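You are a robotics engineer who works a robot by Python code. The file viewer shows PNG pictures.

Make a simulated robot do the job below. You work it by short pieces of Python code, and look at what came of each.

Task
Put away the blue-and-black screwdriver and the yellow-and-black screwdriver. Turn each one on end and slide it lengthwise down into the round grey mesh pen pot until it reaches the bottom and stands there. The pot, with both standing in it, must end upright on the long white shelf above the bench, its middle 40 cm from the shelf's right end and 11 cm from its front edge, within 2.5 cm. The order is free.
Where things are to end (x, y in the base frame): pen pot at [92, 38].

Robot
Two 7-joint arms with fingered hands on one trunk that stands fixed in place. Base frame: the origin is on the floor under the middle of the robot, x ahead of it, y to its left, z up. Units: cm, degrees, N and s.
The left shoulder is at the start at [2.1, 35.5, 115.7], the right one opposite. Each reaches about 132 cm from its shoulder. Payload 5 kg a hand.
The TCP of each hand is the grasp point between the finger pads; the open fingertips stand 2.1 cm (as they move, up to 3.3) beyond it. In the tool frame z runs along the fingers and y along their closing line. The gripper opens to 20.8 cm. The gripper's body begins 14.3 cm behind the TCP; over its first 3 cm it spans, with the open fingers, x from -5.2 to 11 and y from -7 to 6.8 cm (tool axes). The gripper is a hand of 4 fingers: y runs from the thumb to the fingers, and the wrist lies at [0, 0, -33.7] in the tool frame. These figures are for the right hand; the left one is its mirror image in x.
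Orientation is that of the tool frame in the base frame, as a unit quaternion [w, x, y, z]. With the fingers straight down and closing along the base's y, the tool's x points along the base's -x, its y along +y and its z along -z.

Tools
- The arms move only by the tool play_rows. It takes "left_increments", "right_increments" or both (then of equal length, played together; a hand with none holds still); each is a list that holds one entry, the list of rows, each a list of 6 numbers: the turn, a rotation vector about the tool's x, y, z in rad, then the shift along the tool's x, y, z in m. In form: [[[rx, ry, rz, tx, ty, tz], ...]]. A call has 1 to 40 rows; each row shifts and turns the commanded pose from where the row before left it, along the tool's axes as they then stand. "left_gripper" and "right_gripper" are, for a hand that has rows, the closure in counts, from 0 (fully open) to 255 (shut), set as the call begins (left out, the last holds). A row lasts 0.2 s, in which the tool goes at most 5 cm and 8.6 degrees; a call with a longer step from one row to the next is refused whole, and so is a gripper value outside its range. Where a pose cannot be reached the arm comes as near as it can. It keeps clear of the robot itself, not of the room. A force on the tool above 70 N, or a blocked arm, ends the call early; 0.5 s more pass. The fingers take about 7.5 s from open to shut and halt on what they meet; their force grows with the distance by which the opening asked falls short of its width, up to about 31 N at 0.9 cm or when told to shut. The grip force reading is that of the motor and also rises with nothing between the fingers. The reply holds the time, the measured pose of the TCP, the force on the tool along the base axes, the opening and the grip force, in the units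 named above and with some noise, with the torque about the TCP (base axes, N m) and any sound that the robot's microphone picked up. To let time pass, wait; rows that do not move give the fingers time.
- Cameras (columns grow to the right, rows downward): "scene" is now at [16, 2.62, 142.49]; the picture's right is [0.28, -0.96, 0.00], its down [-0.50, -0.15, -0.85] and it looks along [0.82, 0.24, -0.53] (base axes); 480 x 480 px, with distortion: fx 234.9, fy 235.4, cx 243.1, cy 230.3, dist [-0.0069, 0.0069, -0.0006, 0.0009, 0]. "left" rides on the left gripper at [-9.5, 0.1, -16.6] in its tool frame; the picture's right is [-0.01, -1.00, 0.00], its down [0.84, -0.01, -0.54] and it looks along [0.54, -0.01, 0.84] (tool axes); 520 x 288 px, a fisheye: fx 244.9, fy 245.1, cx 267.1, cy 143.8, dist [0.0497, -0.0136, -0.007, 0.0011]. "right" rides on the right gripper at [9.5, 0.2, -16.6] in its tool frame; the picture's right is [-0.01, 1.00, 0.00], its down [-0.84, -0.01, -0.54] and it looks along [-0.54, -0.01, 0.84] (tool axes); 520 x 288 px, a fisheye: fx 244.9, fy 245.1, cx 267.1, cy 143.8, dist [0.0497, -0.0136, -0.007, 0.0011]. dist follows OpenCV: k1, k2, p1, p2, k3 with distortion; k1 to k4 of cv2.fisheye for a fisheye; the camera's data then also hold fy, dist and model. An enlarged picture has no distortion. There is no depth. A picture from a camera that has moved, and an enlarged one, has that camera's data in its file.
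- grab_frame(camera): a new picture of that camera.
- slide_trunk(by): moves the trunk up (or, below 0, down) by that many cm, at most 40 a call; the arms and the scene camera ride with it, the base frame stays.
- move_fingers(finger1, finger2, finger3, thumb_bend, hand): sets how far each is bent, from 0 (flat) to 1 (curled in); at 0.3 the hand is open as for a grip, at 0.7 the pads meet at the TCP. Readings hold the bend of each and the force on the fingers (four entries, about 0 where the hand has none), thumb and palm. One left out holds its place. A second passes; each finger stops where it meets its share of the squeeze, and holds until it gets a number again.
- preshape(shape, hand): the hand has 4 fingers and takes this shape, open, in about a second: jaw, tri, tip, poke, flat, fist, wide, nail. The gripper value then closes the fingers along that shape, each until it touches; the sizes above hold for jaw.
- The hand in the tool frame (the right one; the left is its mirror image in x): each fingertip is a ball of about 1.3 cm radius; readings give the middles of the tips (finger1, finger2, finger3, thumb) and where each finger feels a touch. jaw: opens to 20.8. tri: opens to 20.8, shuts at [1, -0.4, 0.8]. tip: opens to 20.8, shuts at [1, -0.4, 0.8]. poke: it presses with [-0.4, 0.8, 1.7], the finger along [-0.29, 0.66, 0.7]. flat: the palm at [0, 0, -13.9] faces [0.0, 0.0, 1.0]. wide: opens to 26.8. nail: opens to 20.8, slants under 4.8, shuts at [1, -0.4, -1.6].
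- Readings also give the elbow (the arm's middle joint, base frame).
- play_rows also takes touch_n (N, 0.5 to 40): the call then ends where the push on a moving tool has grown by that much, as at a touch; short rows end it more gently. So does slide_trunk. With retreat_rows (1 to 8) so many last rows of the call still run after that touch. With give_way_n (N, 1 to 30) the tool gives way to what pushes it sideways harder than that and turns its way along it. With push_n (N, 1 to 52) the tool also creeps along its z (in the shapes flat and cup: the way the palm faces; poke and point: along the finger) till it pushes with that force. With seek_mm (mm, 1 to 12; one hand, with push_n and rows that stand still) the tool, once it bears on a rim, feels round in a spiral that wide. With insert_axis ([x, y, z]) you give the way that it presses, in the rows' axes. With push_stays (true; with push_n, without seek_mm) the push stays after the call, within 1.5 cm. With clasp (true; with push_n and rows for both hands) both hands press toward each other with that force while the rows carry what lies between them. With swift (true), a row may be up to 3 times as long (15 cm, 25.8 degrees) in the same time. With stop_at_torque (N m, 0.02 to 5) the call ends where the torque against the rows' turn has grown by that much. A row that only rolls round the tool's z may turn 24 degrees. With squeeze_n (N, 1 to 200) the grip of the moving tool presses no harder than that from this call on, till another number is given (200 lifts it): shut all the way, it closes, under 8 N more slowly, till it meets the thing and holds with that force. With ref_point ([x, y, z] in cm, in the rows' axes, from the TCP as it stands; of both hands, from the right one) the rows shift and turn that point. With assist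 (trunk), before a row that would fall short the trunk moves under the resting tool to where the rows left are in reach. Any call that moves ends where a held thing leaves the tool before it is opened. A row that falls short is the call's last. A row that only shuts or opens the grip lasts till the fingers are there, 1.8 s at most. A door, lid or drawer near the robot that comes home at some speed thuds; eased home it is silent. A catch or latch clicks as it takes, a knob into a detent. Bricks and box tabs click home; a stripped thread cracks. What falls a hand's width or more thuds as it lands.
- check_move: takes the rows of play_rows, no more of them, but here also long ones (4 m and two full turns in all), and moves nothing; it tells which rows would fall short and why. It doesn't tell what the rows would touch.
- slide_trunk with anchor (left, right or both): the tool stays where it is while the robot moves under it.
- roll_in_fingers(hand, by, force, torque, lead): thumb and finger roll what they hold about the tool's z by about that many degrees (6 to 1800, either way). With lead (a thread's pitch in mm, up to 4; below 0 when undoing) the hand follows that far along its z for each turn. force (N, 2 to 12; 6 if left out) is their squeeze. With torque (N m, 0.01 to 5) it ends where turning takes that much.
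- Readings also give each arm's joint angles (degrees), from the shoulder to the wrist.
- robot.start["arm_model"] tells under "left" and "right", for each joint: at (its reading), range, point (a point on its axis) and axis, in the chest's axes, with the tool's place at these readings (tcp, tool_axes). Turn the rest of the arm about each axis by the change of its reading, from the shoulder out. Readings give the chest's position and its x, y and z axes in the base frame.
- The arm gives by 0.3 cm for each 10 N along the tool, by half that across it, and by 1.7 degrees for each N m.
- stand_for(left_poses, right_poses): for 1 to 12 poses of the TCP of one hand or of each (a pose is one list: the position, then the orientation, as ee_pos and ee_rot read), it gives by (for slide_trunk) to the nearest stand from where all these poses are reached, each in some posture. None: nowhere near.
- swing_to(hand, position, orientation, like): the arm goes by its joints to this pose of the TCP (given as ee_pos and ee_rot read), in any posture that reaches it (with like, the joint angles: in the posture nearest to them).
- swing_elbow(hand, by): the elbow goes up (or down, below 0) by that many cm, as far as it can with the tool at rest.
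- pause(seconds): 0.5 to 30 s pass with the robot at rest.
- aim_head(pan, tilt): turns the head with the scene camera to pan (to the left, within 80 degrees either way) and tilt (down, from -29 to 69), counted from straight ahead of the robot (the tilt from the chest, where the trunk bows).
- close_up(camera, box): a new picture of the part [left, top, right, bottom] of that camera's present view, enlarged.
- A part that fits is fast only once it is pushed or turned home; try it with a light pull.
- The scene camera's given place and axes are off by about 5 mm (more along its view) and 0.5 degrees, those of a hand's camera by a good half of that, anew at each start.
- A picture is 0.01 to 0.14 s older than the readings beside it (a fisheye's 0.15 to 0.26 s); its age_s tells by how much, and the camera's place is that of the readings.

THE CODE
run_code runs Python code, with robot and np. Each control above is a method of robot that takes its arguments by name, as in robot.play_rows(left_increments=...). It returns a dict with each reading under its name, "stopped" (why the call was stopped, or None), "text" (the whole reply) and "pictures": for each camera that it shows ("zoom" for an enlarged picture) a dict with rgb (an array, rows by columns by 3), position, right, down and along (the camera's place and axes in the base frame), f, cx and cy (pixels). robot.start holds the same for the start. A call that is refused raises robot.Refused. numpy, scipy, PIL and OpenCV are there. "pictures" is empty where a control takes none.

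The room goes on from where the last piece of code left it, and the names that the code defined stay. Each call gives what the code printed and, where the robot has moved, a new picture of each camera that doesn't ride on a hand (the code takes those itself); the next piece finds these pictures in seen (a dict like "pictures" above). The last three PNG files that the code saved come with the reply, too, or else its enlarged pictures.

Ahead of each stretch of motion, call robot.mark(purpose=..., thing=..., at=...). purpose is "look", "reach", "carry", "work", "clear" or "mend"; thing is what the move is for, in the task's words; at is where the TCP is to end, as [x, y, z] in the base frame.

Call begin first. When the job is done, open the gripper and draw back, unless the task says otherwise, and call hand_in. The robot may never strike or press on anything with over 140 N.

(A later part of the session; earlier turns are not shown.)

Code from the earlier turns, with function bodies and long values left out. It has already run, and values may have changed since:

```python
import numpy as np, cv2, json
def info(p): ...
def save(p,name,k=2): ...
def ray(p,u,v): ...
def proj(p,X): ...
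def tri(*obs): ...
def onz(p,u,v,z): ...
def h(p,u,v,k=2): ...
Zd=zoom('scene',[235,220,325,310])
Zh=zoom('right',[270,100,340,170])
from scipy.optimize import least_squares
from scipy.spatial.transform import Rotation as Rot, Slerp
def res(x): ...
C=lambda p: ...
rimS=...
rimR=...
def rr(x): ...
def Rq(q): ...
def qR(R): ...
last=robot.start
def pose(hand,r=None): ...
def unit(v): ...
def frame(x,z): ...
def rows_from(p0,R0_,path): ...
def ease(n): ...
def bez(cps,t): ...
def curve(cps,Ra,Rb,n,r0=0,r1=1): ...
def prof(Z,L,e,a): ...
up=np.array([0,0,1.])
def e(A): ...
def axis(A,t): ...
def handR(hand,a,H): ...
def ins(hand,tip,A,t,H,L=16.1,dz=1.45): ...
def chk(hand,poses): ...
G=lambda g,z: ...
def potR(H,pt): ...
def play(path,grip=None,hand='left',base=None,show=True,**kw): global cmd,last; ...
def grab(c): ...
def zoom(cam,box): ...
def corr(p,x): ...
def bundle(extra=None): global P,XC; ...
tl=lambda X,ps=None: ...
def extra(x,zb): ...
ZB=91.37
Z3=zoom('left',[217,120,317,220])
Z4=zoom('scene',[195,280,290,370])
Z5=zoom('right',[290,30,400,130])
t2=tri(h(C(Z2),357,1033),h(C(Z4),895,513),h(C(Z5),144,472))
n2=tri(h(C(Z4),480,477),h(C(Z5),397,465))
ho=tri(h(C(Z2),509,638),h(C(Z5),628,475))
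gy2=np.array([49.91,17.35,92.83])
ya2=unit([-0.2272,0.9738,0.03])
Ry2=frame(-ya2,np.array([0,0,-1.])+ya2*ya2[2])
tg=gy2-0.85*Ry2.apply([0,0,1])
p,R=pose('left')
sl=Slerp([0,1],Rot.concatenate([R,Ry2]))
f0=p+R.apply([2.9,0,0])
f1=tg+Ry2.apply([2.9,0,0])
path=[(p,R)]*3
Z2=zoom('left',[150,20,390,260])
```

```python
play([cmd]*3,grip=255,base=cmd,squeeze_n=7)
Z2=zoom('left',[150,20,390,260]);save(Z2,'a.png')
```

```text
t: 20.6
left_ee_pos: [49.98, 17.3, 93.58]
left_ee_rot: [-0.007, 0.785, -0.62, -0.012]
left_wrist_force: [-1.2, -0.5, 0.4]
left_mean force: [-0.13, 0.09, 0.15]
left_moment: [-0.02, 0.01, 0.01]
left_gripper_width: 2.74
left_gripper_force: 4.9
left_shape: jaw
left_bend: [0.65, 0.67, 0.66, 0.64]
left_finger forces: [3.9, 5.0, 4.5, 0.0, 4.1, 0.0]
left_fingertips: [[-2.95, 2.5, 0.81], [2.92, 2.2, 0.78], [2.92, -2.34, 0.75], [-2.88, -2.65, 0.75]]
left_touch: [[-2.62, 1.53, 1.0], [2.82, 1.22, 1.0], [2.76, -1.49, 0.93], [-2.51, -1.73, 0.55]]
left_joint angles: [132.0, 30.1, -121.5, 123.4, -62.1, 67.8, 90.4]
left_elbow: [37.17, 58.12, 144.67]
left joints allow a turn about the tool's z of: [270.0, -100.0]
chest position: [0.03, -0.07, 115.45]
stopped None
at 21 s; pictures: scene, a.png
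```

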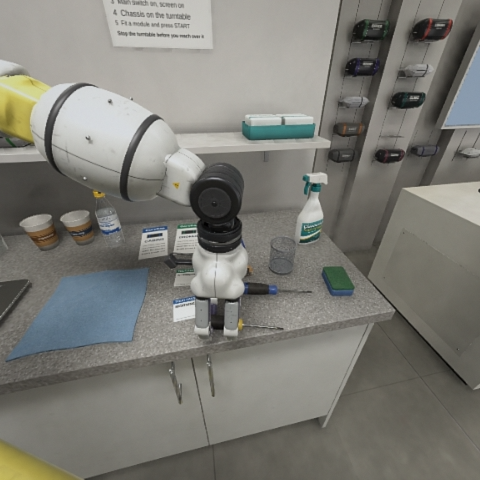

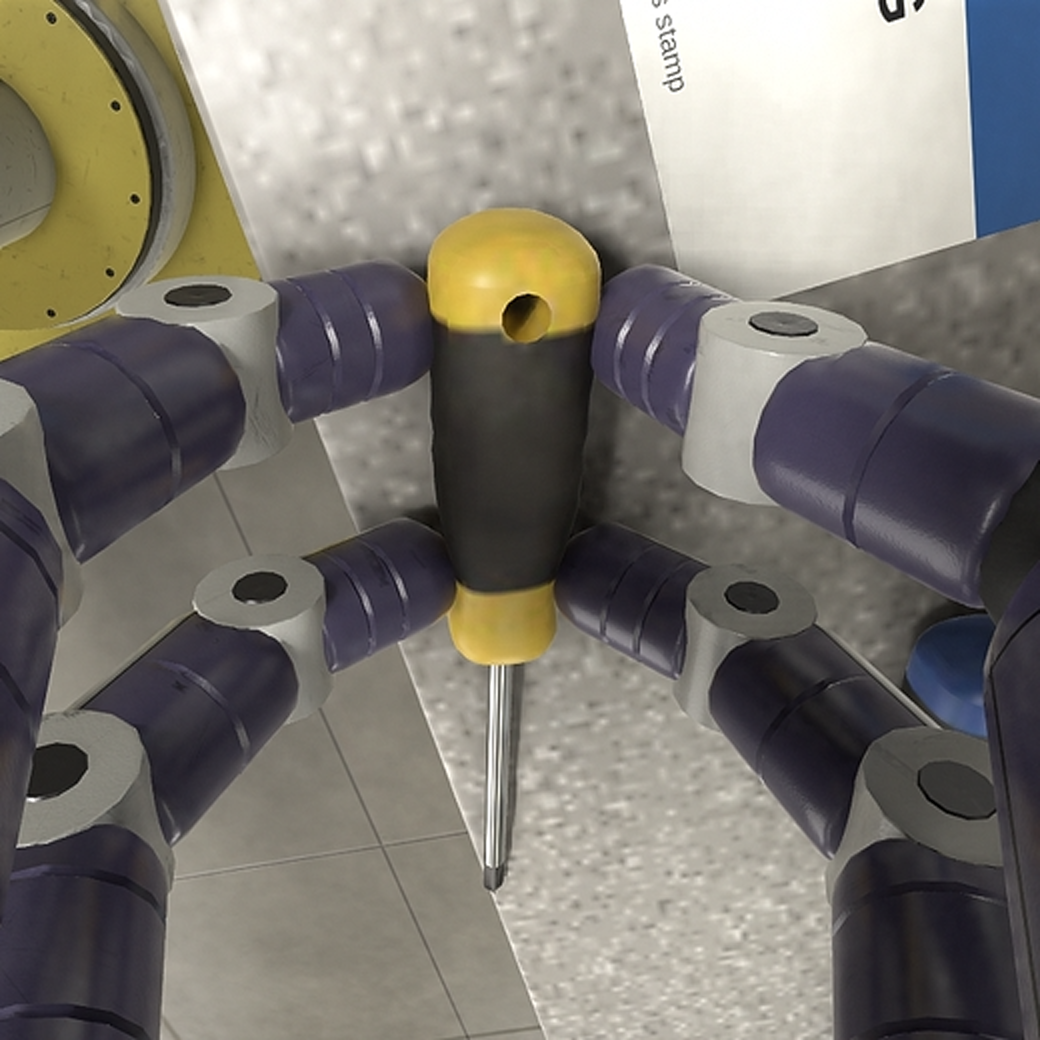

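```python
so=least_squares(rr,[76,5,100,4]);print('rim',so.x)
pot=np.array([so.x[0],so.x[1],ZB]);ZR=so.x[2]
A1,H1=45,15
hov=ins('left',pot+12.3*up+0.8*e(A1),A1,10,H1,L=15.2,dz=0.9)
robot.mark(purpose='carry',thing='yellow-and-black screwdriver',at=hov[0].tolist())
p,R=cmd
play([(p+up*2.5*t,R) for t in ease(4)],base=cmd)
Z2=zoom('left',[150,20,390,260]);save(Z2,'a.png')
p,R=pose('left')
path=curve([p,p+up*20,hov[0]+up*5-8*e(-10),hov[0]],R,hov[1],26,0.08,0.97)
for q,S in path[::2]+path[-1:]:print(q.round(1),(q+S.apply([15.2,0,.9])).round(1),(q+S.apply([0,0,-33.7])).round(1))
rows=np.array(rows_from(p,R,path));print(np.degrees(np.linalg.norm(rows[:,:3],axis=1)).max(),np.linalg.norm(rows[:,3:],axis=1).max())
chk('left',path+[ins('left',pot+.3*up-3.1*e(A1),A1,28.5,H1,L=15.2,dz=0.9)])
```

```text
rim [ 76.57975256   6.84569816 100.95554949   4.02826598]
t: 21.9
left_ee_pos: [49.81, 17.3, 96.12]
left_ee_rot: [-0.007, 0.785, -0.62, -0.012]
left_wrist_force: [-0.5, 0.4, -1.3]
left_moment: [0.04, 0.01, -0.03]
left_gripper_width: 2.74
left_gripper_force: 7.2
left_shape: jaw
left_bend: [0.65, 0.67, 0.66, 0.64]
left_finger forces: [4.9, 5.4, 5.2, 0.0, 5.1, 0.0]
left_fingertips: [[-2.95, 2.5, 0.81], [2.92, 2.2, 0.78], [2.92, -2.34, 0.75], [-2.97, -2.67, 0.84]]
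left_touch: [[-2.61, 1.61, 1.07], [2.75, 1.21, 1.05], [2.75, -1.41, 0.86], [-2.5, -1.68, 0.52]]
left_joint angles: [133.4, 30.8, -119.9, 122.6, -59.9, 70.1, 89.4]
left_elbow: [36.51, 58.75, 145.69]
left joints allow a turn about the tool's z of: [270.0, -100.0]
chest position: [0.04, -0.07, 115.44]
stopped None
[49.8 17.3 96.4] [53.3  2.5 95.1] [ 50.2  16.4 130.1]
[49.9 17.3 98.3] [53.4  2.5 97. ] [ 50.2  16.4 132. ]
[ 50.4  17.1 101.6] [ 53.6   2.3 100. ] [ 50.1  15.5 135.2]
[ 51.6  16.7 105.6] [ 53.3   1.9 102.5] [ 48.4  11.4 138.8]
[ 53.8  16.  109.9] [ 54.    1.6 104.8] [ 46.7   6.8 141.5]
[ 57.   14.9 113.7] [ 55.8   1.6 106.5] [ 45.3   2.5 142.7]
[ 61.   13.7 116.8] [ 58.7   2.  107.3] [ 44.2  -0.9 142.1]
[ 65.3  12.4 118.9] [ 62.5   2.8 107.5] [ 43.7  -3.  139.7]
[ 69.4  11.2 120. ] [ 66.6   3.9 107. ] [ 43.7  -3.5 136.1]
[ 72.9  10.2 120.2] [ 70.5   5.2 106.1] [ 44.1  -2.8 131.9]
[ 75.5   9.6 119.9] [ 73.8   6.4 105.1] [ 44.6  -1.3 127.8]
[ 77.2   9.2 119.3] [ 76.1   7.4 104.2] [ 45.2   0.4 124.7]
[ 78.    9.1 118.8] [ 77.    7.4 103.7] [ 45.9   0.4 123.9]
[ 78.2   9.  118.8] [ 77.1   7.4 103.7] [ 46.    0.4 123.9]
7.135183671799781 0.02612792545048843
every row is in reach
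left fingertips at the last pose, as now bent (base frame): [[79.5, 12.9, 107.1], [77.7, 10.7, 102.1], [79.3, 6.5, 103.0], [81.4, 8.2, 108.3]]
at 22 s; pictures: scene, a.png
```

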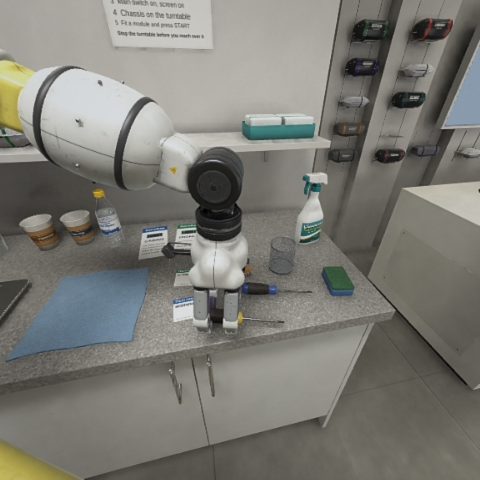

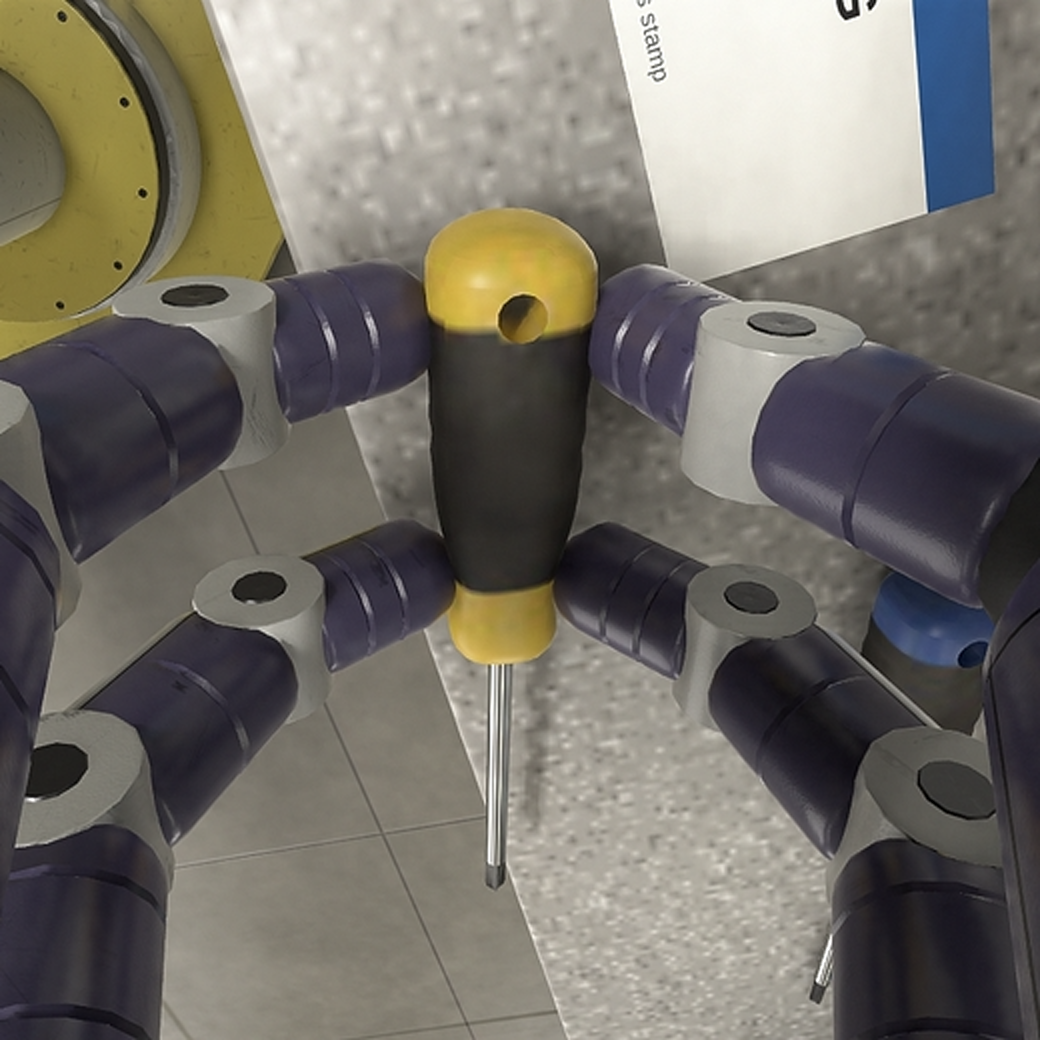

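```python
tipT=np.array([15.2,0,.9])
p,R=pose('left');t0=p+R.apply(tipT);t1=hov[0]+hov[1].apply(tipT)
path=[(q-S.apply(tipT),S) for q,S in curve([t0,t0+up*4,t1+up*4-9*e(10),t1],R,hov[1],24,0.0,0.98)]
for q,S in path[::2]+path[-1:]:print(q.round(1),(q+S.apply(tipT)).round(1),(q+S.apply([0,0,-33.7])).round(1))
chk('left',path)
play(path)
L2=grab('left');save(L2,'a.png')
Z6=zoom('right',[265,100,355,190]);save(Z6,'b.png')
Z7=zoom('left',[190,140,340,288]);save(Z7,'c.png')
```

```text
[49.9 17.3 96.3] [53.3  2.5 94.9] [ 50.1  16.2 129.9]
[50.6 17.4 97.4] [53.4  2.6 95.3] [ 49.6  14.7 130.9]
[52.2 17.5 99.5] [53.9  2.7 96.3] [ 48.9  12.  132.6]
[ 54.7  17.3 102.6] [55.   2.9 97.7] [ 48.    8.5 134.4]
[ 58.2  16.9 106.4] [57.1  3.4 99.5] [ 47.2   4.9 135.9]
[ 62.3  16.1 110.4] [ 60.2   4.  101.4] [ 46.4   1.8 136.5]
[ 66.5  14.9 114.1] [ 63.8   4.8 103. ] [ 45.9  -0.5 135.9]
[ 70.4  13.4 116.9] [ 67.6   5.6 104.2] [ 45.5  -1.6 134. ]
[ 73.6  11.8 118.6] [ 71.1   6.3 104.7] [ 45.3  -1.7 131.2]
[ 75.8  10.4 119.2] [ 74.    6.8 104.6] [ 45.3  -1.  128. ]
[ 77.2   9.3 119.1] [ 76.    7.2 104.1] [ 45.4  -0.  125.1]
[ 78.    9.  118.8] [ 77.    7.4 103.7] [ 45.8   0.4 123.9]
[ 78.2   9.  118.8] [ 77.1   7.4 103.7] [ 46.    0.4 123.9]
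every row is in reach
left fingertips at the last pose, as now bent (base frame): [[78.6, 11.8, 121.3], [78.0, 10.8, 115.6], [79.2, 6.4, 116.0], [80.0, 6.8, 121.9]]
t: 27.1
left_ee_pos: [77.98, 8.87, 118.84]
left_ee_rot: [0.651, -0.128, 0.746, 0.059]
left_wrist_force: [0.3, 0.0, -0.6]
left_moment: [-0.02, 0.01, -0.02]
left_gripper_width: 2.68
left_gripper_force: 7.0
left_shape: jaw
left_bend: [0.65, 0.67, 0.66, 0.64]
left_finger forces: [4.7, 5.6, 5.5, 0.1, 4.9, 0.1]
left_fingertips: [[-2.95, 2.5, 0.81], [2.92, 2.2, 0.78], [2.92, -2.34, 0.75], [-2.97, -2.67, 0.84]]
left_touch: [[-2.46, 1.59, 1.02], [2.81, 1.19, 1.11], [2.87, -1.39, 0.91], [-2.49, -1.71, 0.66]]
left_joint angles: [143.8, 0.6, -130.7, 118.2, -125.2, 83.6, 49.8]
left_elbow: [34.28, 33.16, 155.23]
left joints allow a turn about the tool's z of: [90.0, -160.0]
chest position: [0.02, -0.06, 115.49]
stopped None
at 27 s; pictures: scene, a.png, b.png, c.png
```

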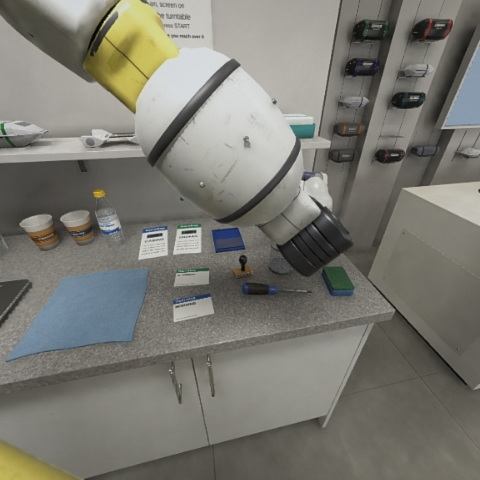

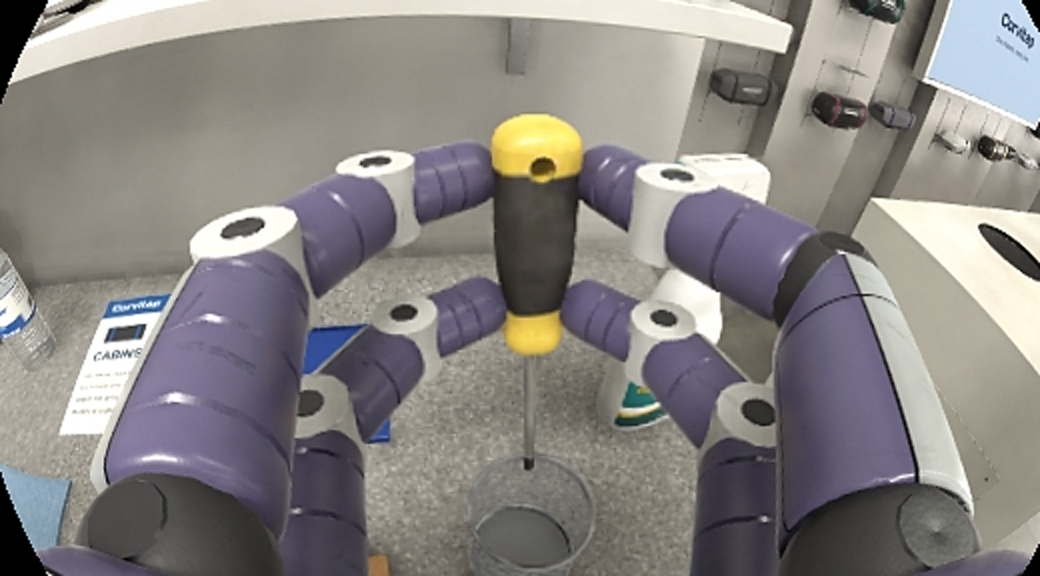

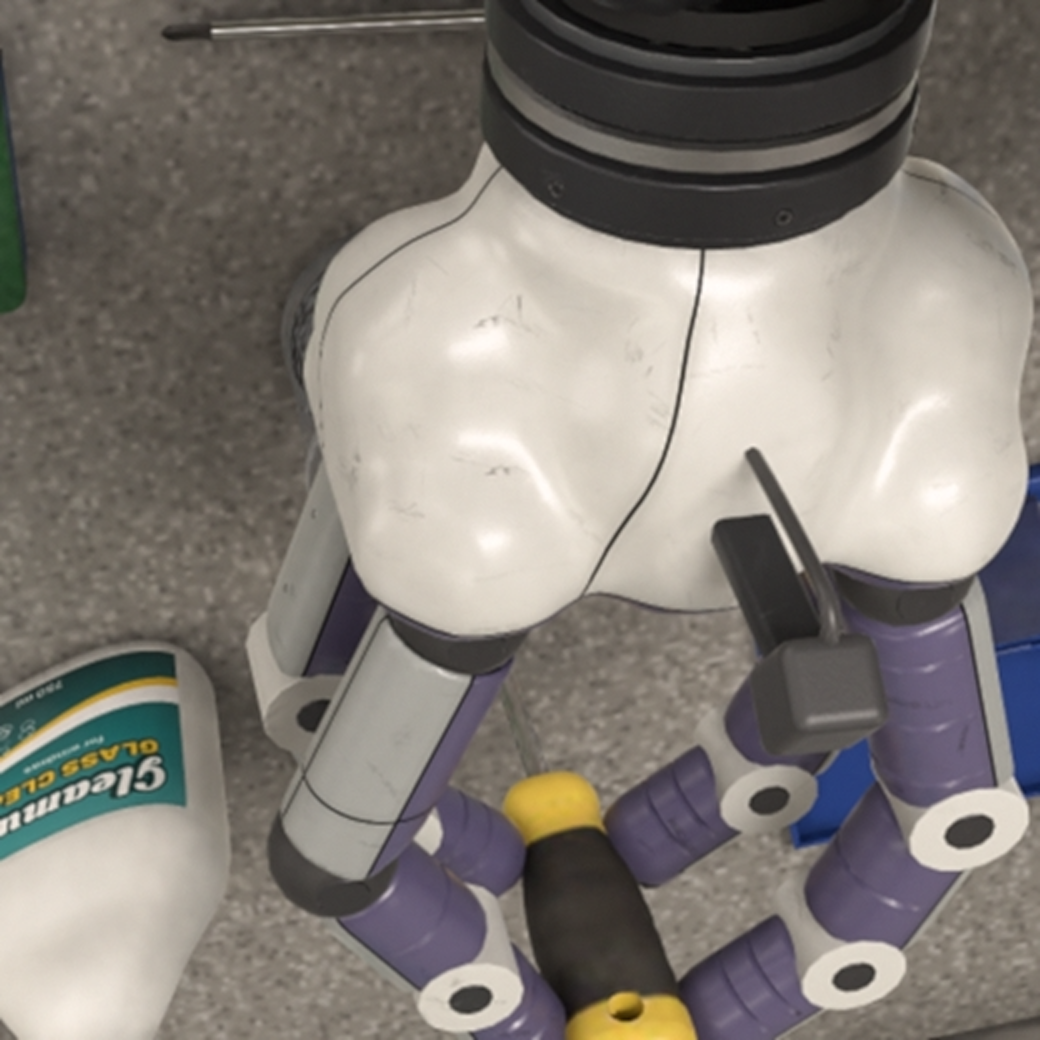

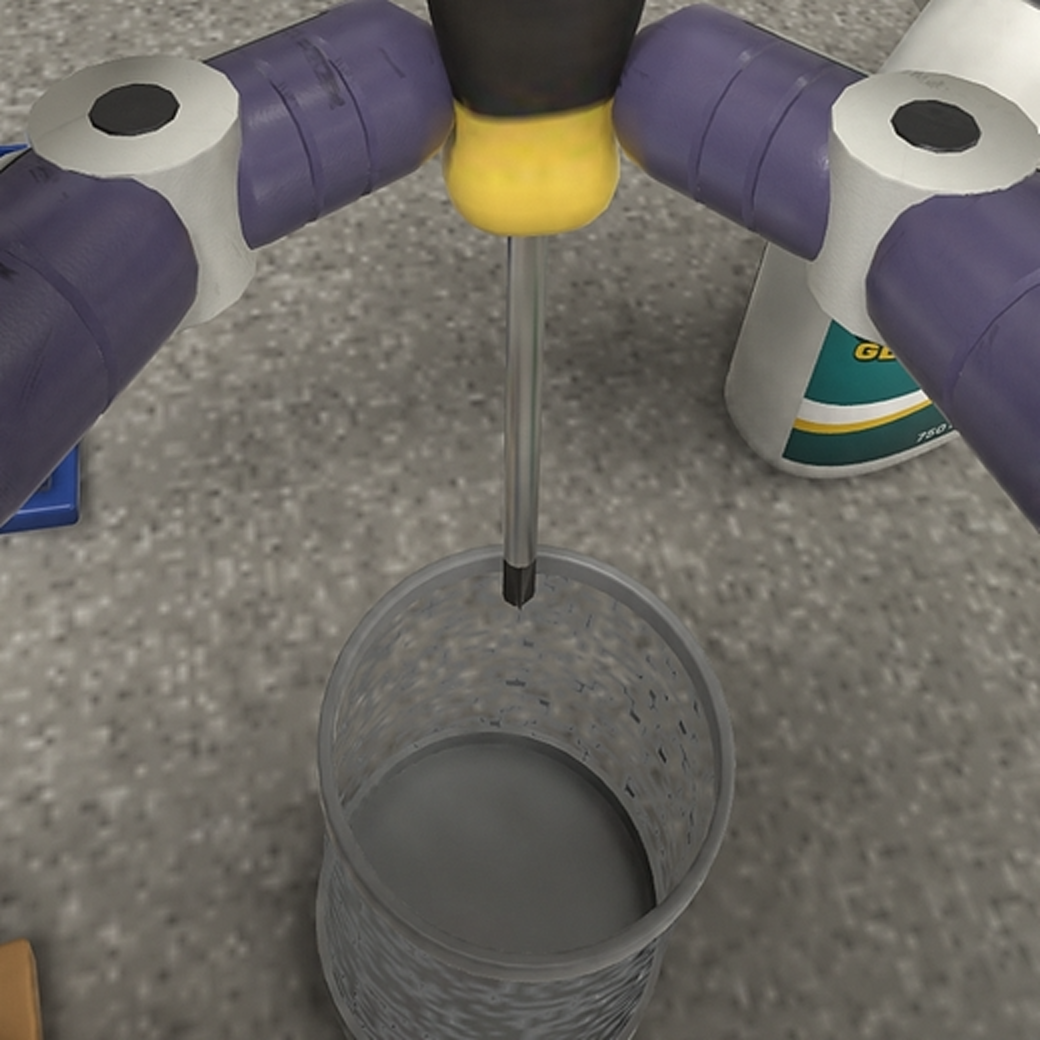

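```python
rimL=[(318,760),(335,665),(400,581),(515,545),(630,576),(710,665),(734,765),(712,870),(640,942),(545,968),(440,944),(350,865)]
def rimfit(views,x0):
    def f(x):
        r=[]
        for Z,L in views:
            for u,v in L:
                o,d=ray(*h(C(Z),u,v));X=o+d*(x[2]-o[2])/d[2];r.append(np.hypot(X[0]-x[0],X[1]-x[1])-x[3])
        return r
    so=least_squares(f,x0);print('rim',so.x.round(2),np.round(so.fun,2));return so.x
rimfit([(Zd,rimS),(Zh,rimR),(Z7,rimL)],[76,6,101,4])
Q=np.array([onz(*h(C(Z7),u,v),ZR) for u,v in rimL])
so=least_squares(lambda x:np.hypot(Q[:,0]-x[0],Q[:,1]-x[1])-x[2],[76,6,4]);print(so.x)
print('inner',[np.hypot(*(onz(*h(C(Z7),u,v),ZR)[:2]-so.x[:2])) for u,v in[(329,760),(722,765),(545,956)]])
p,R=pose('left')
def rayT(Z,u,v,ps=None):
    p,R=ps or pose('left');o,d=ray(*h(C(Z),u,v));return R.inv().apply(o-p),R.inv().apply(d)
o,d=rayT(Z7,520,607)
for x in(14.8,15.0,15.2):print(o+d*(x-o[0])/d[0])
print('neck',tl(tri(h(C(Z7),528,195),h(C(Z6),541,790))[0]))
# axis from right camera plane, at y=0
for u,v in[(508,688),(532,770),(560,830),(630,1030)]:
    o,d=rayT(Z6,u,v);print([(o+d*(y-o[1])/d[1]).round(2) for y in(0,0.1)])
print('tip on bench in tool',tl([53.33,2.67,91.85],(np.array([49.98,17.3,93.58]),Rq([-0.007,0.785,-0.62,-0.012]))))
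```

```text
rim [ 76.51   6.87 101.     4.03] [ 0.02 -0.14 -0.08  0.    0.02  0.    0.03 -0.01 -0.12 -0.05 -0.02  0.03
  0.03  0.12  0.09 -0.05 -0.01 -0.07 -0.06  0.    0.06  0.08  0.06  0.01
  0.09  0.07  0.06 -0.05 -0.06 -0.09 -0.08  0.03  0.02 -0.01  0.    0.09]
[76.48342679  6.9267138   4.03514295]
inner [np.float64(3.846756705022245), np.float64(3.788881633460626), np.float64(3.8152565814148702)]
[14.8         0.15199193  1.16035175]
[15.          0.15122961  1.30693425]
[15.2         0.15046729  1.45351675]
neck [5.56 0.13 1.68]
[array([9.2, 0. , 1.2]), array([9.54, 0.1 , 1.56])]
[array([6.2 , 0.  , 1.45]), array([6.53, 0.1 , 1.81])]
[array([3.21, 0.  , 0.63]), array([3.52, 0.1 , 0.98])]
[array([-3.82,  0.  ,  0.2 ]), array([-3.56,  0.1 ,  0.55])]
tip on bench in tool [15.05  0.12  1.32]
at 27 s; pictures: none, as the robot has not moved
```

```python
pot=np.array([76.5,6.9,ZB]);ZR=100.98
def held(tipT,buttT):
    ax=unit(np.array(buttT)-np.array(tipT));w=np.cross(ax,[-1,0,0]);Rc=Rot.from_rotvec(unit(w)*np.arcsin(np.linalg.norm(w)))
    def f(tip,a,H):
        R=handR('left',a,H)*Rc;return tip-R.apply(tipT),R
    return f,ax
tipT=np.array([15.05,0.14,1.33]);fY,axT=held(tipT,[-5.45,0,0.4])
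th=np.radians(np.arange(0,360,3));
def rimpts(): return np.concatenate([np.stack([pot[0]+r*np.cos(th),pot[1]+r*np.sin(th),ZR+0*th],1) for r in(3.82,4.03)])
def srad(s): return np.interp(s,[0,10.15,10.2,10.4,10.9,11.9,12.7,14.9,16.7,19.7,20.5],[.3,.3,.9,1.15,1.37,1.3,1.3,1.65,1.72,1.65,1.0])
def clear_rim(tip,a):
    D=rimpts()-tip;s=D@a;r=np.linalg.norm(D-np.outer(s,a),axis=1);m=s>-0.5
    return (r-srad(s))[m].min() if m.any() else 9
def fingerballs(yu,yl):
    out=[]
    for x,yb in((-2.9,yu),(2.9,yl)):
        for sg in(1,-1):
            J=[(yb+0.25,0.6,1.25),(yb+2.4,-1.7,1.5),(6.1+0.47*yb,-7.2,2.0),(4.5,-14.6,2.4)]
            for a,b in zip(J[:-1],J[1:]):
                for t in np.linspace(0,1,9):
                    y,z,r=np.array(a)*(1-t)+np.array(b)*t;out.append([x,sg*y,z,r])
    return np.array(out)
def fclear(ps,yu,yl,X,rad=0):
    B=fingerballs(yu,yl);W=ps[0]+ps[1].apply(B[:,:3]);return (np.linalg.norm(W[:,None]-X[None],axis=2)-B[:,3:]-rad).min()
A1,H1=43,30
tE=pot-1.85*e(A1)+0.7*up;E1=fY(tE,axis(A1,23.0),H1)
tF=pot-2.12*e(A1)+0.0*up;F1=fY(tF,axis(A1,24.8),H1)
p,R=pose('left');t0=p+R.apply(tipT)
path=[(q-S.apply(tipT),S) for q,S in curve([t0,t0+5*-R.apply(axT),tE],R,E1[1],16)]
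sl=Slerp([0,1],Rot.concatenate([E1[1],F1[1]]))
path2=[((tE+(tF-tE)*t)-sl(t).apply(tipT),sl(t)) for t in np.arange(1,10)/9]
for q,S in path[1::2]+path2[1::2]+path2[-1:]:
    tp=q+S.apply(tipT);print((tp-pot).round(2),round(clear_rim(tp,S.apply(axT)),2),round(fclear((q,S),2.6,2.25,rimpts()),2),round(fclear((q,S),3.6,3.6,rimpts()),2))
chk('left',path+path2)
```

```text
[ 0.87  0.68 11.99] 9 13.01 12.99
[ 0.75  0.55 10.83] 9 11.8 11.77
[0.52 0.32 9.1 ] 2.74 9.97 9.95
[ 0.15 -0.01  7.01] 2.61 7.73 7.73
[-0.32 -0.41  4.8 ] 2.34 5.35 5.37
[-0.8  -0.82  2.77] 1.95 3.15 3.2
[-1.19 -1.13  1.28] 1.59 1.53 1.64
[-1.35 -1.26  0.7 ] 0.58 0.9 1.04
[-1.4  -1.3   0.54] 0.42 0.71 0.88
[-1.44 -1.34  0.39] 0.26 0.52 0.72
[-1.48 -1.38  0.23] 0.13 0.33 0.57
[-1.53 -1.43  0.08] 0.05 0.14 0.43
[-1.55 -1.45  0.  ] 0.01 0.04 0.36
every row is in reach
left fingertips at the last pose, as now bent (base frame): [[79.6, 12.8, 107.2], [77.7, 10.6, 102.1], [80.2, 6.8, 102.6], [82.3, 8.4, 107.8]]
at 27 s; pictures: scene
```

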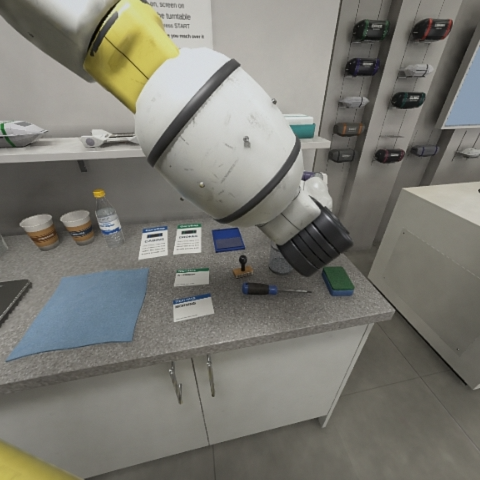

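```python
robot.mark(purpose='carry',thing='yellow-and-black screwdriver',at=F1[0].tolist())
play(path,touch_n=3)
p,R=pose('left');print('tip',p+R.apply(tipT)-pot,'err',p-cmd[0],np.degrees((R*cmd[1].inv()).as_rotvec()))
Z7=zoom('left',[190,120,340,270]);save(Z7,'a.png')
Z6=zoom('right',[265,100,355,190]);save(Z6,'b.png')
Z8=zoom('scene',[245,200,325,280]);save(Z8,'c.png')
```

```text
t: 32.8
left_ee_pos: [79.16, 9.4, 106.05]
left_ee_rot: [0.525, -0.255, 0.804, 0.113]
left_wrist_force: [-0.3, 0.5, -0.8]
left_moment: [-0.01, 0.01, -0.02]
left_gripper_width: 2.68
left_gripper_force: 7.6
left_shape: jaw
left_bend: [0.65, 0.67, 0.66, 0.64]
left_finger forces: [4.8, 5.7, 5.3, 0.1, 4.8, 0.0]
left_fingertips: [[-2.92, 2.48, 0.89], [2.92, 2.2, 0.78], [2.92, -2.34, 0.75], [-2.97, -2.67, 0.84]]
left_touch: [[-2.49, 1.59, 1.08], [2.81, 1.26, 0.95], [2.81, -1.34, 0.87], [-2.49, -1.69, 0.63]]
left_joint angles: [133.2, -2.9, -128.3, 105.2, -107.2, 85.0, 47.7]
left_elbow: [40.63, 30.12, 148.6]
left joints allow a turn about the tool's z of: [190.0, -140.0]
chest position: [0.04, -0.07, 115.45]
stopped None
tip [-1.16246096 -1.17005666  0.53042487] err [ 0.19716923  0.06924184 -0.1655356 ] [ 0.08211234  0.01854571 -0.03185219]
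at 33 s; pictures: scene, a.png, b.png, c.png
```

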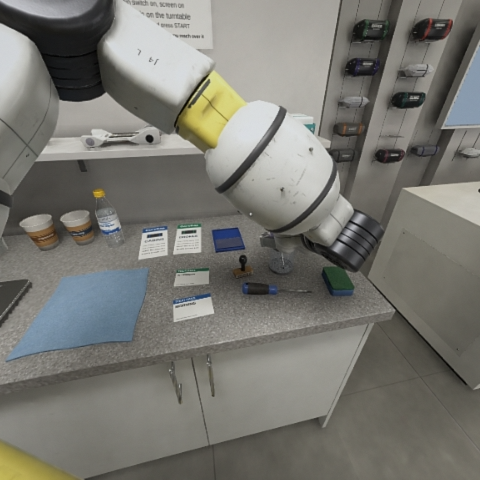

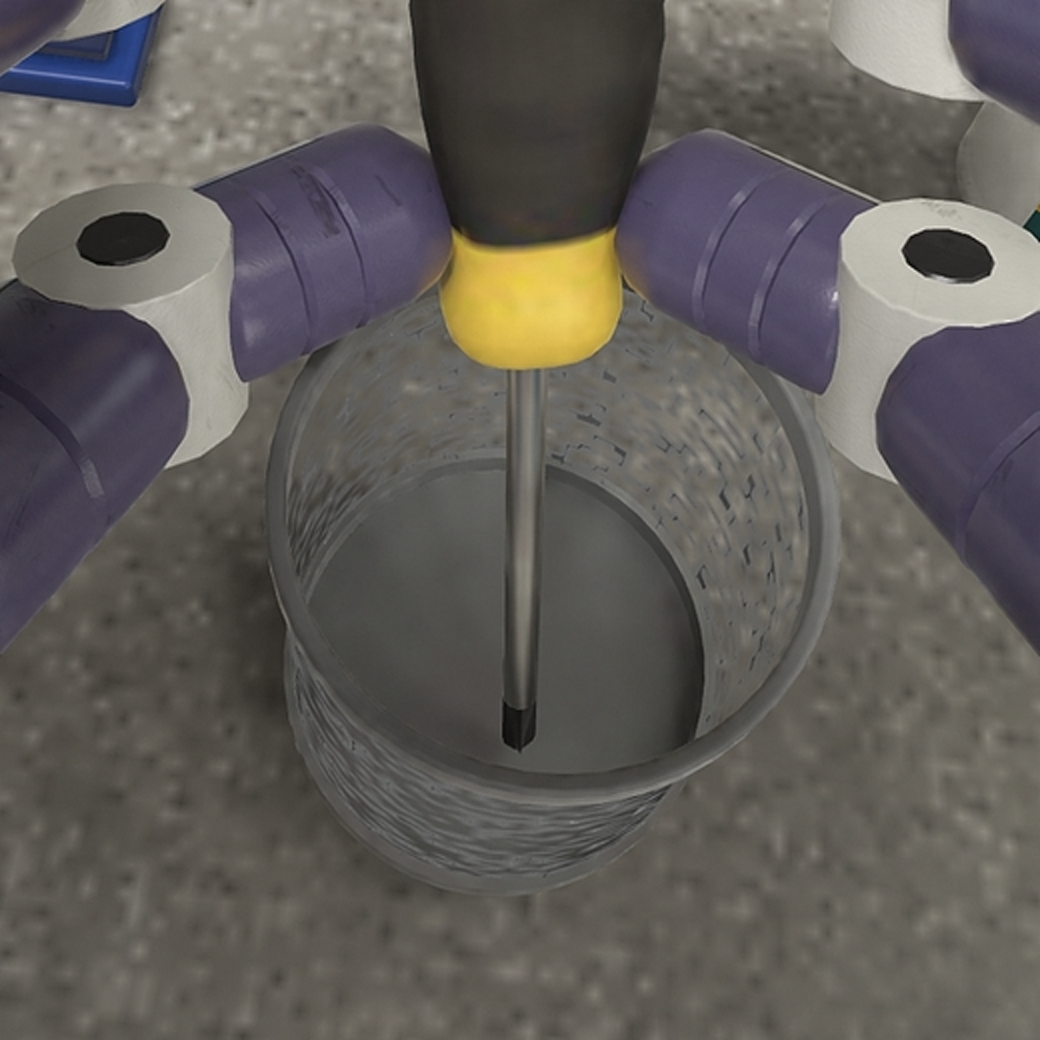

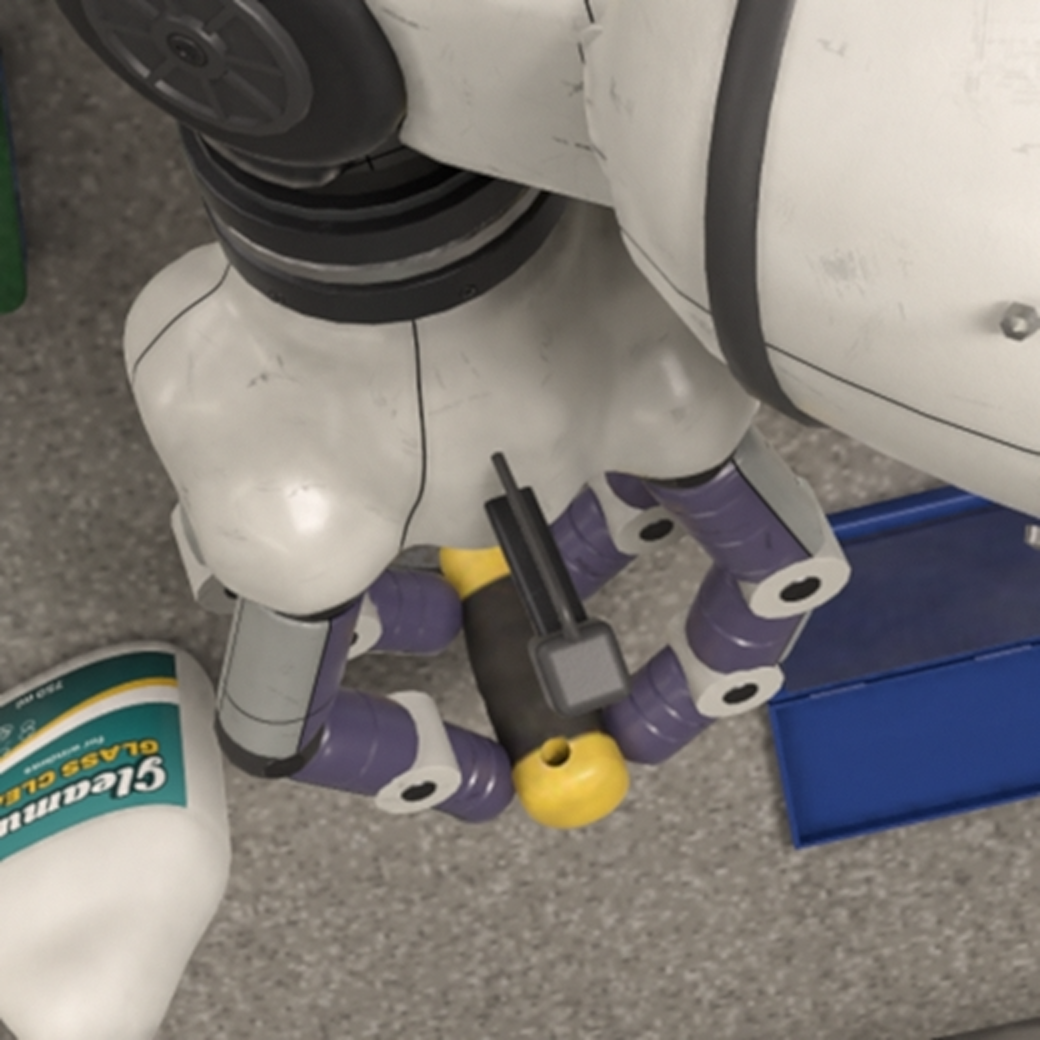

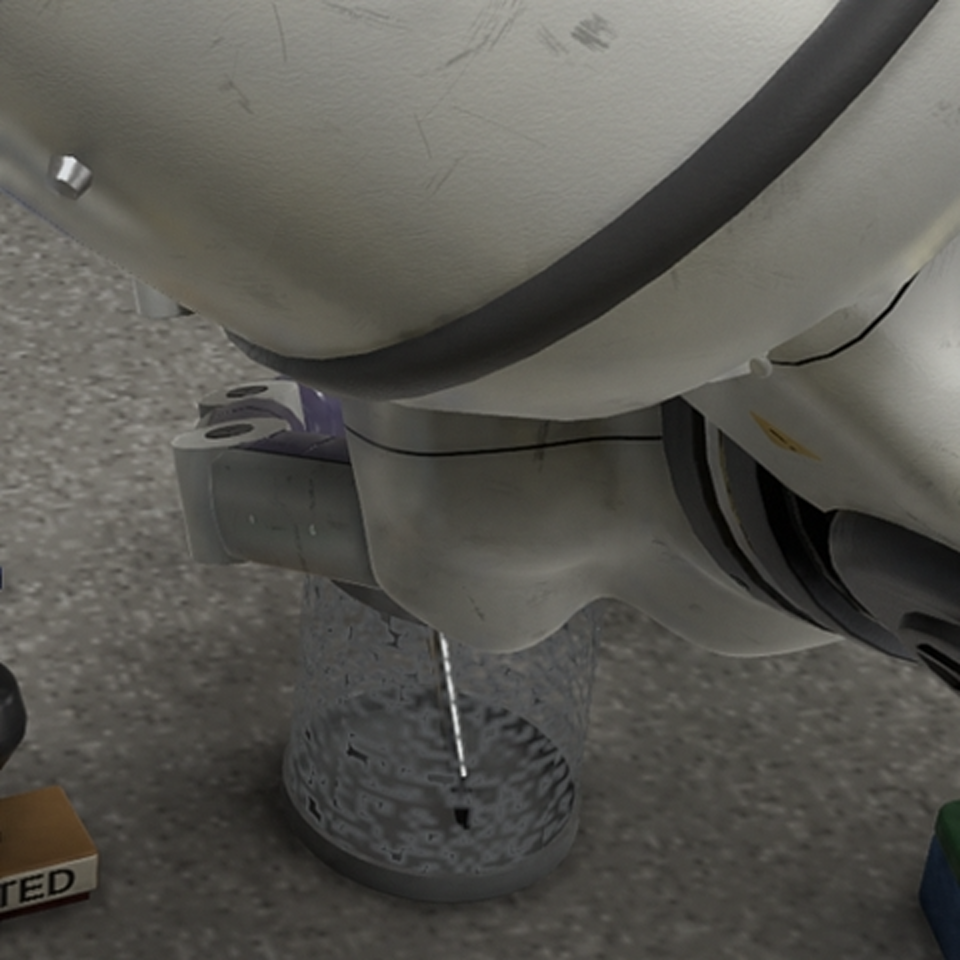

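```python
Q=np.array([onz(*h(C(Z7),u,v),ZR) for u,v in[(305,370),(270,470),(272,570),(320,675),(420,757),(550,791),(690,765),(790,680),(838,570),(826,460)]])
so=least_squares(lambda x:np.hypot(Q[:,0]-x[0],Q[:,1]-x[1])-x[2],[76,6,4]);print(so.x)
p,R=pose('left');t0=p+R.apply(tipT)
sl=Slerp([0,1],Rot.concatenate([R,F1[1]]))
path2=[((t0+(tF-t0)*t)-sl(t).apply(tipT),sl(t)) for t in np.arange(1,9)/8]
play(path2,touch_n=1.5)
p,R=pose('left');print('tip',p+R.apply(tipT)-pot,'gap',clear_rim(p+R.apply(tipT),R.apply(axT)))
Z7=zoom('left',[190,120,340,270]);save(Z7,'a.png')
Z8=zoom('scene',[245,200,325,280]);save(Z8,'c.png')
```

```text
[76.40598046  6.64751556  3.94106848]
t: 34.2
left_ee_pos: [79.19, 9.43, 105.97]
left_ee_rot: [0.521, -0.257, 0.807, 0.108]
left_wrist_force: [0.1, 0.4, 0.8]
left_moment: [-0.04, 0.0, -0.03]
left_gripper_width: 2.68
left_gripper_force: 7.3
left_shape: jaw
left_bend: [0.65, 0.67, 0.66, 0.64]
left_finger forces: [4.7, 5.8, 5.6, 0.1, 4.9, 0.1]
left_fingertips: [[-3.03, 2.63, 0.86], [2.92, 2.2, 0.78], [2.92, -2.34, 0.75], [-2.97, -2.67, 0.84]]
left_touch: [[-2.61, 1.6, 1.08], [2.82, 1.21, 0.96], [2.74, -1.31, 0.82], [-2.55, -1.71, 0.63]]
left_joint angles: [133.1, -2.5, -128.1, 105.4, -107.2, 84.6, 47.7]
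left_elbow: [40.93, 30.57, 148.72]
left joints allow a turn about the tool's z of: [210.0, -140.0]
chest position: [0.03, -0.06, 115.45]
stopped in row 4 (left hand): the force on the tool changed by as much as was asked; the commanded pose now lies on the row's line, as far along as the tool got
stopped stopped in row 4 (left hand): the force on the tool changed by as much as was asked; the commanded pose now lies on the row's line, as far along as the tool got
tip [-1.23530295 -1.31119734  0.52419808] gap 0.2565536486506106
at 34 s; pictures: scene, a.png, c.png
```

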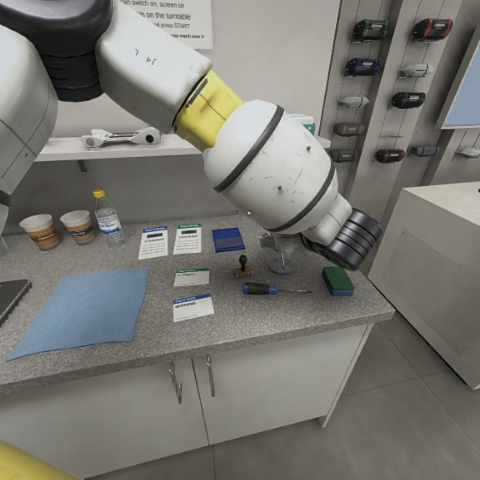

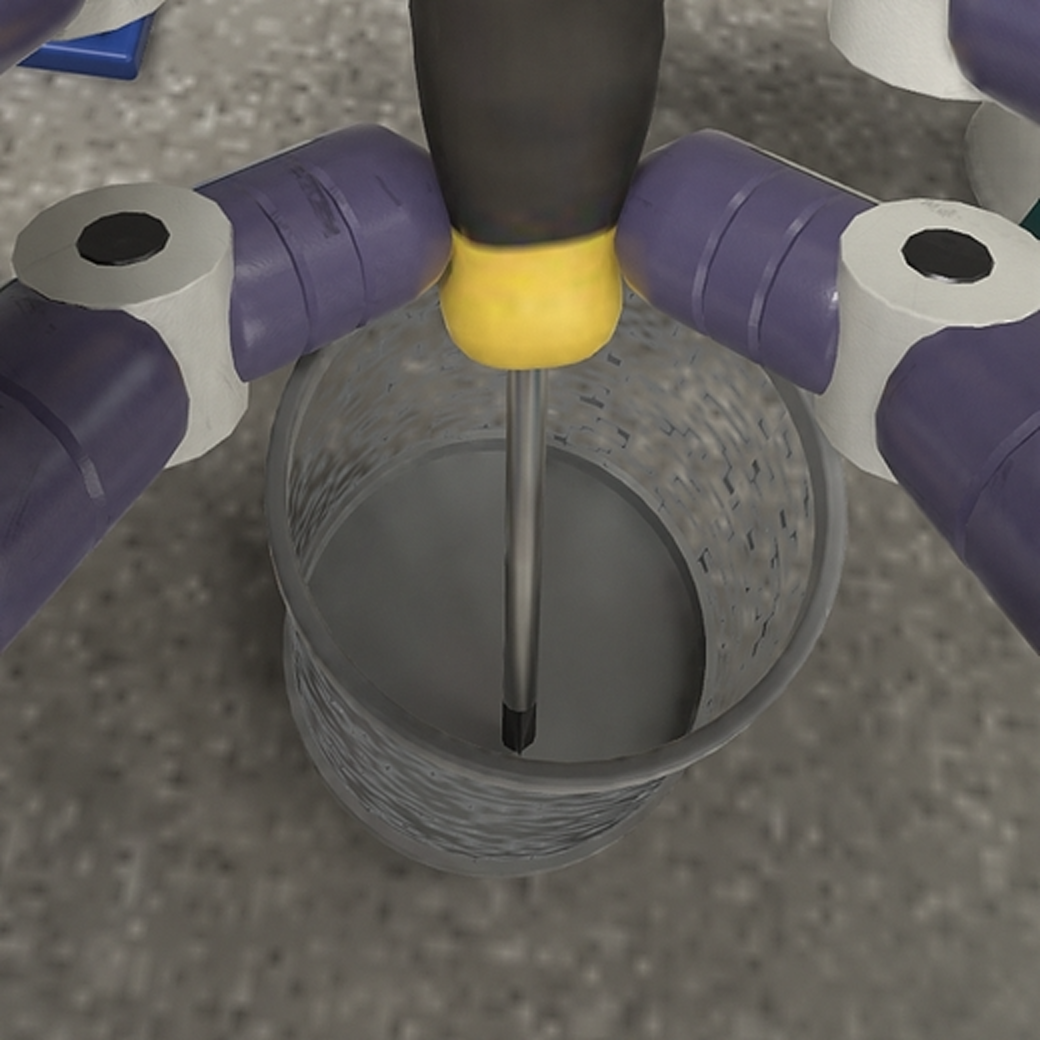

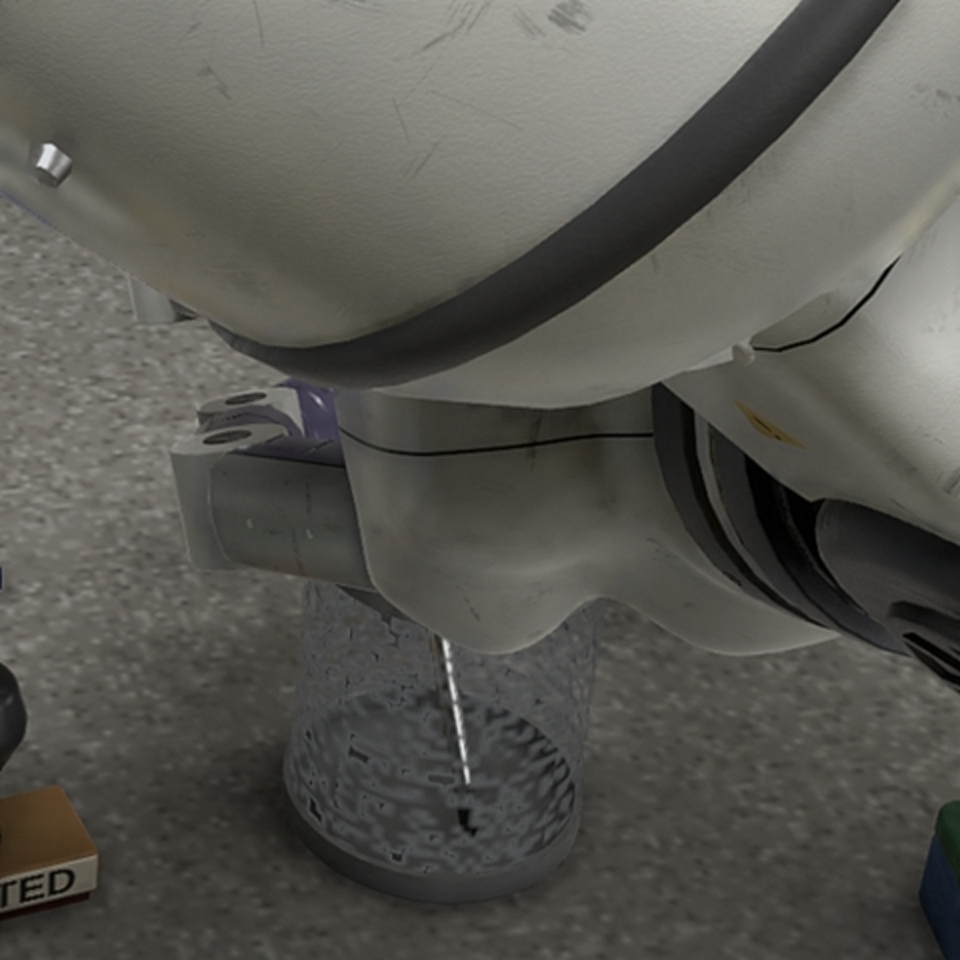

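```python
p,R=pose('left')
robot.mark(purpose='clear',thing='yellow-and-black screwdriver',at=p.tolist())
play([(p,R)]*3,grip=193)
Z7=zoom('left',[170,50,370,270]);save(Z7,'a.png')
Z6=zoom('right',[265,100,355,190]);save(Z6,'b.png')
Z8=zoom('scene',[245,200,325,280]);save(Z8,'c.png')
```

```text
t: 35.5
left_ee_pos: [79.19, 9.42, 105.96]
left_ee_rot: [0.521, -0.257, 0.806, 0.108]
left_wrist_force: [0.6, -0.3, -0.3]
left_mean force: [-0.01, 0.26, 0.05]
left_moment: [-0.02, -0.01, -0.01]
left_gripper_width: 5.17
left_gripper_force: 0.1
left_shape: jaw
left_bend: [0.6, 0.6, 0.6, 0.6]
left_finger forces: [0.0, 0.0, 0.0, 0.0, 0.0, 0.0]
left_fingertips: [[-2.94, 3.81, 0.89], [2.93, 3.84, 0.9], [2.92, -3.79, 0.83], [-3.05, -3.75, 0.89]]
left_joint angles: [133.1, -2.5, -128.1, 105.4, -107.2, 84.7, 47.8]
left_elbow: [40.93, 30.57, 148.72]
left joints allow a turn about the tool's z of: [210.0, -140.0]
chest position: [0.03, -0.07, 115.45]
stopped None
at 36 s; pictures: scene, a.png, b.png, c.png
```

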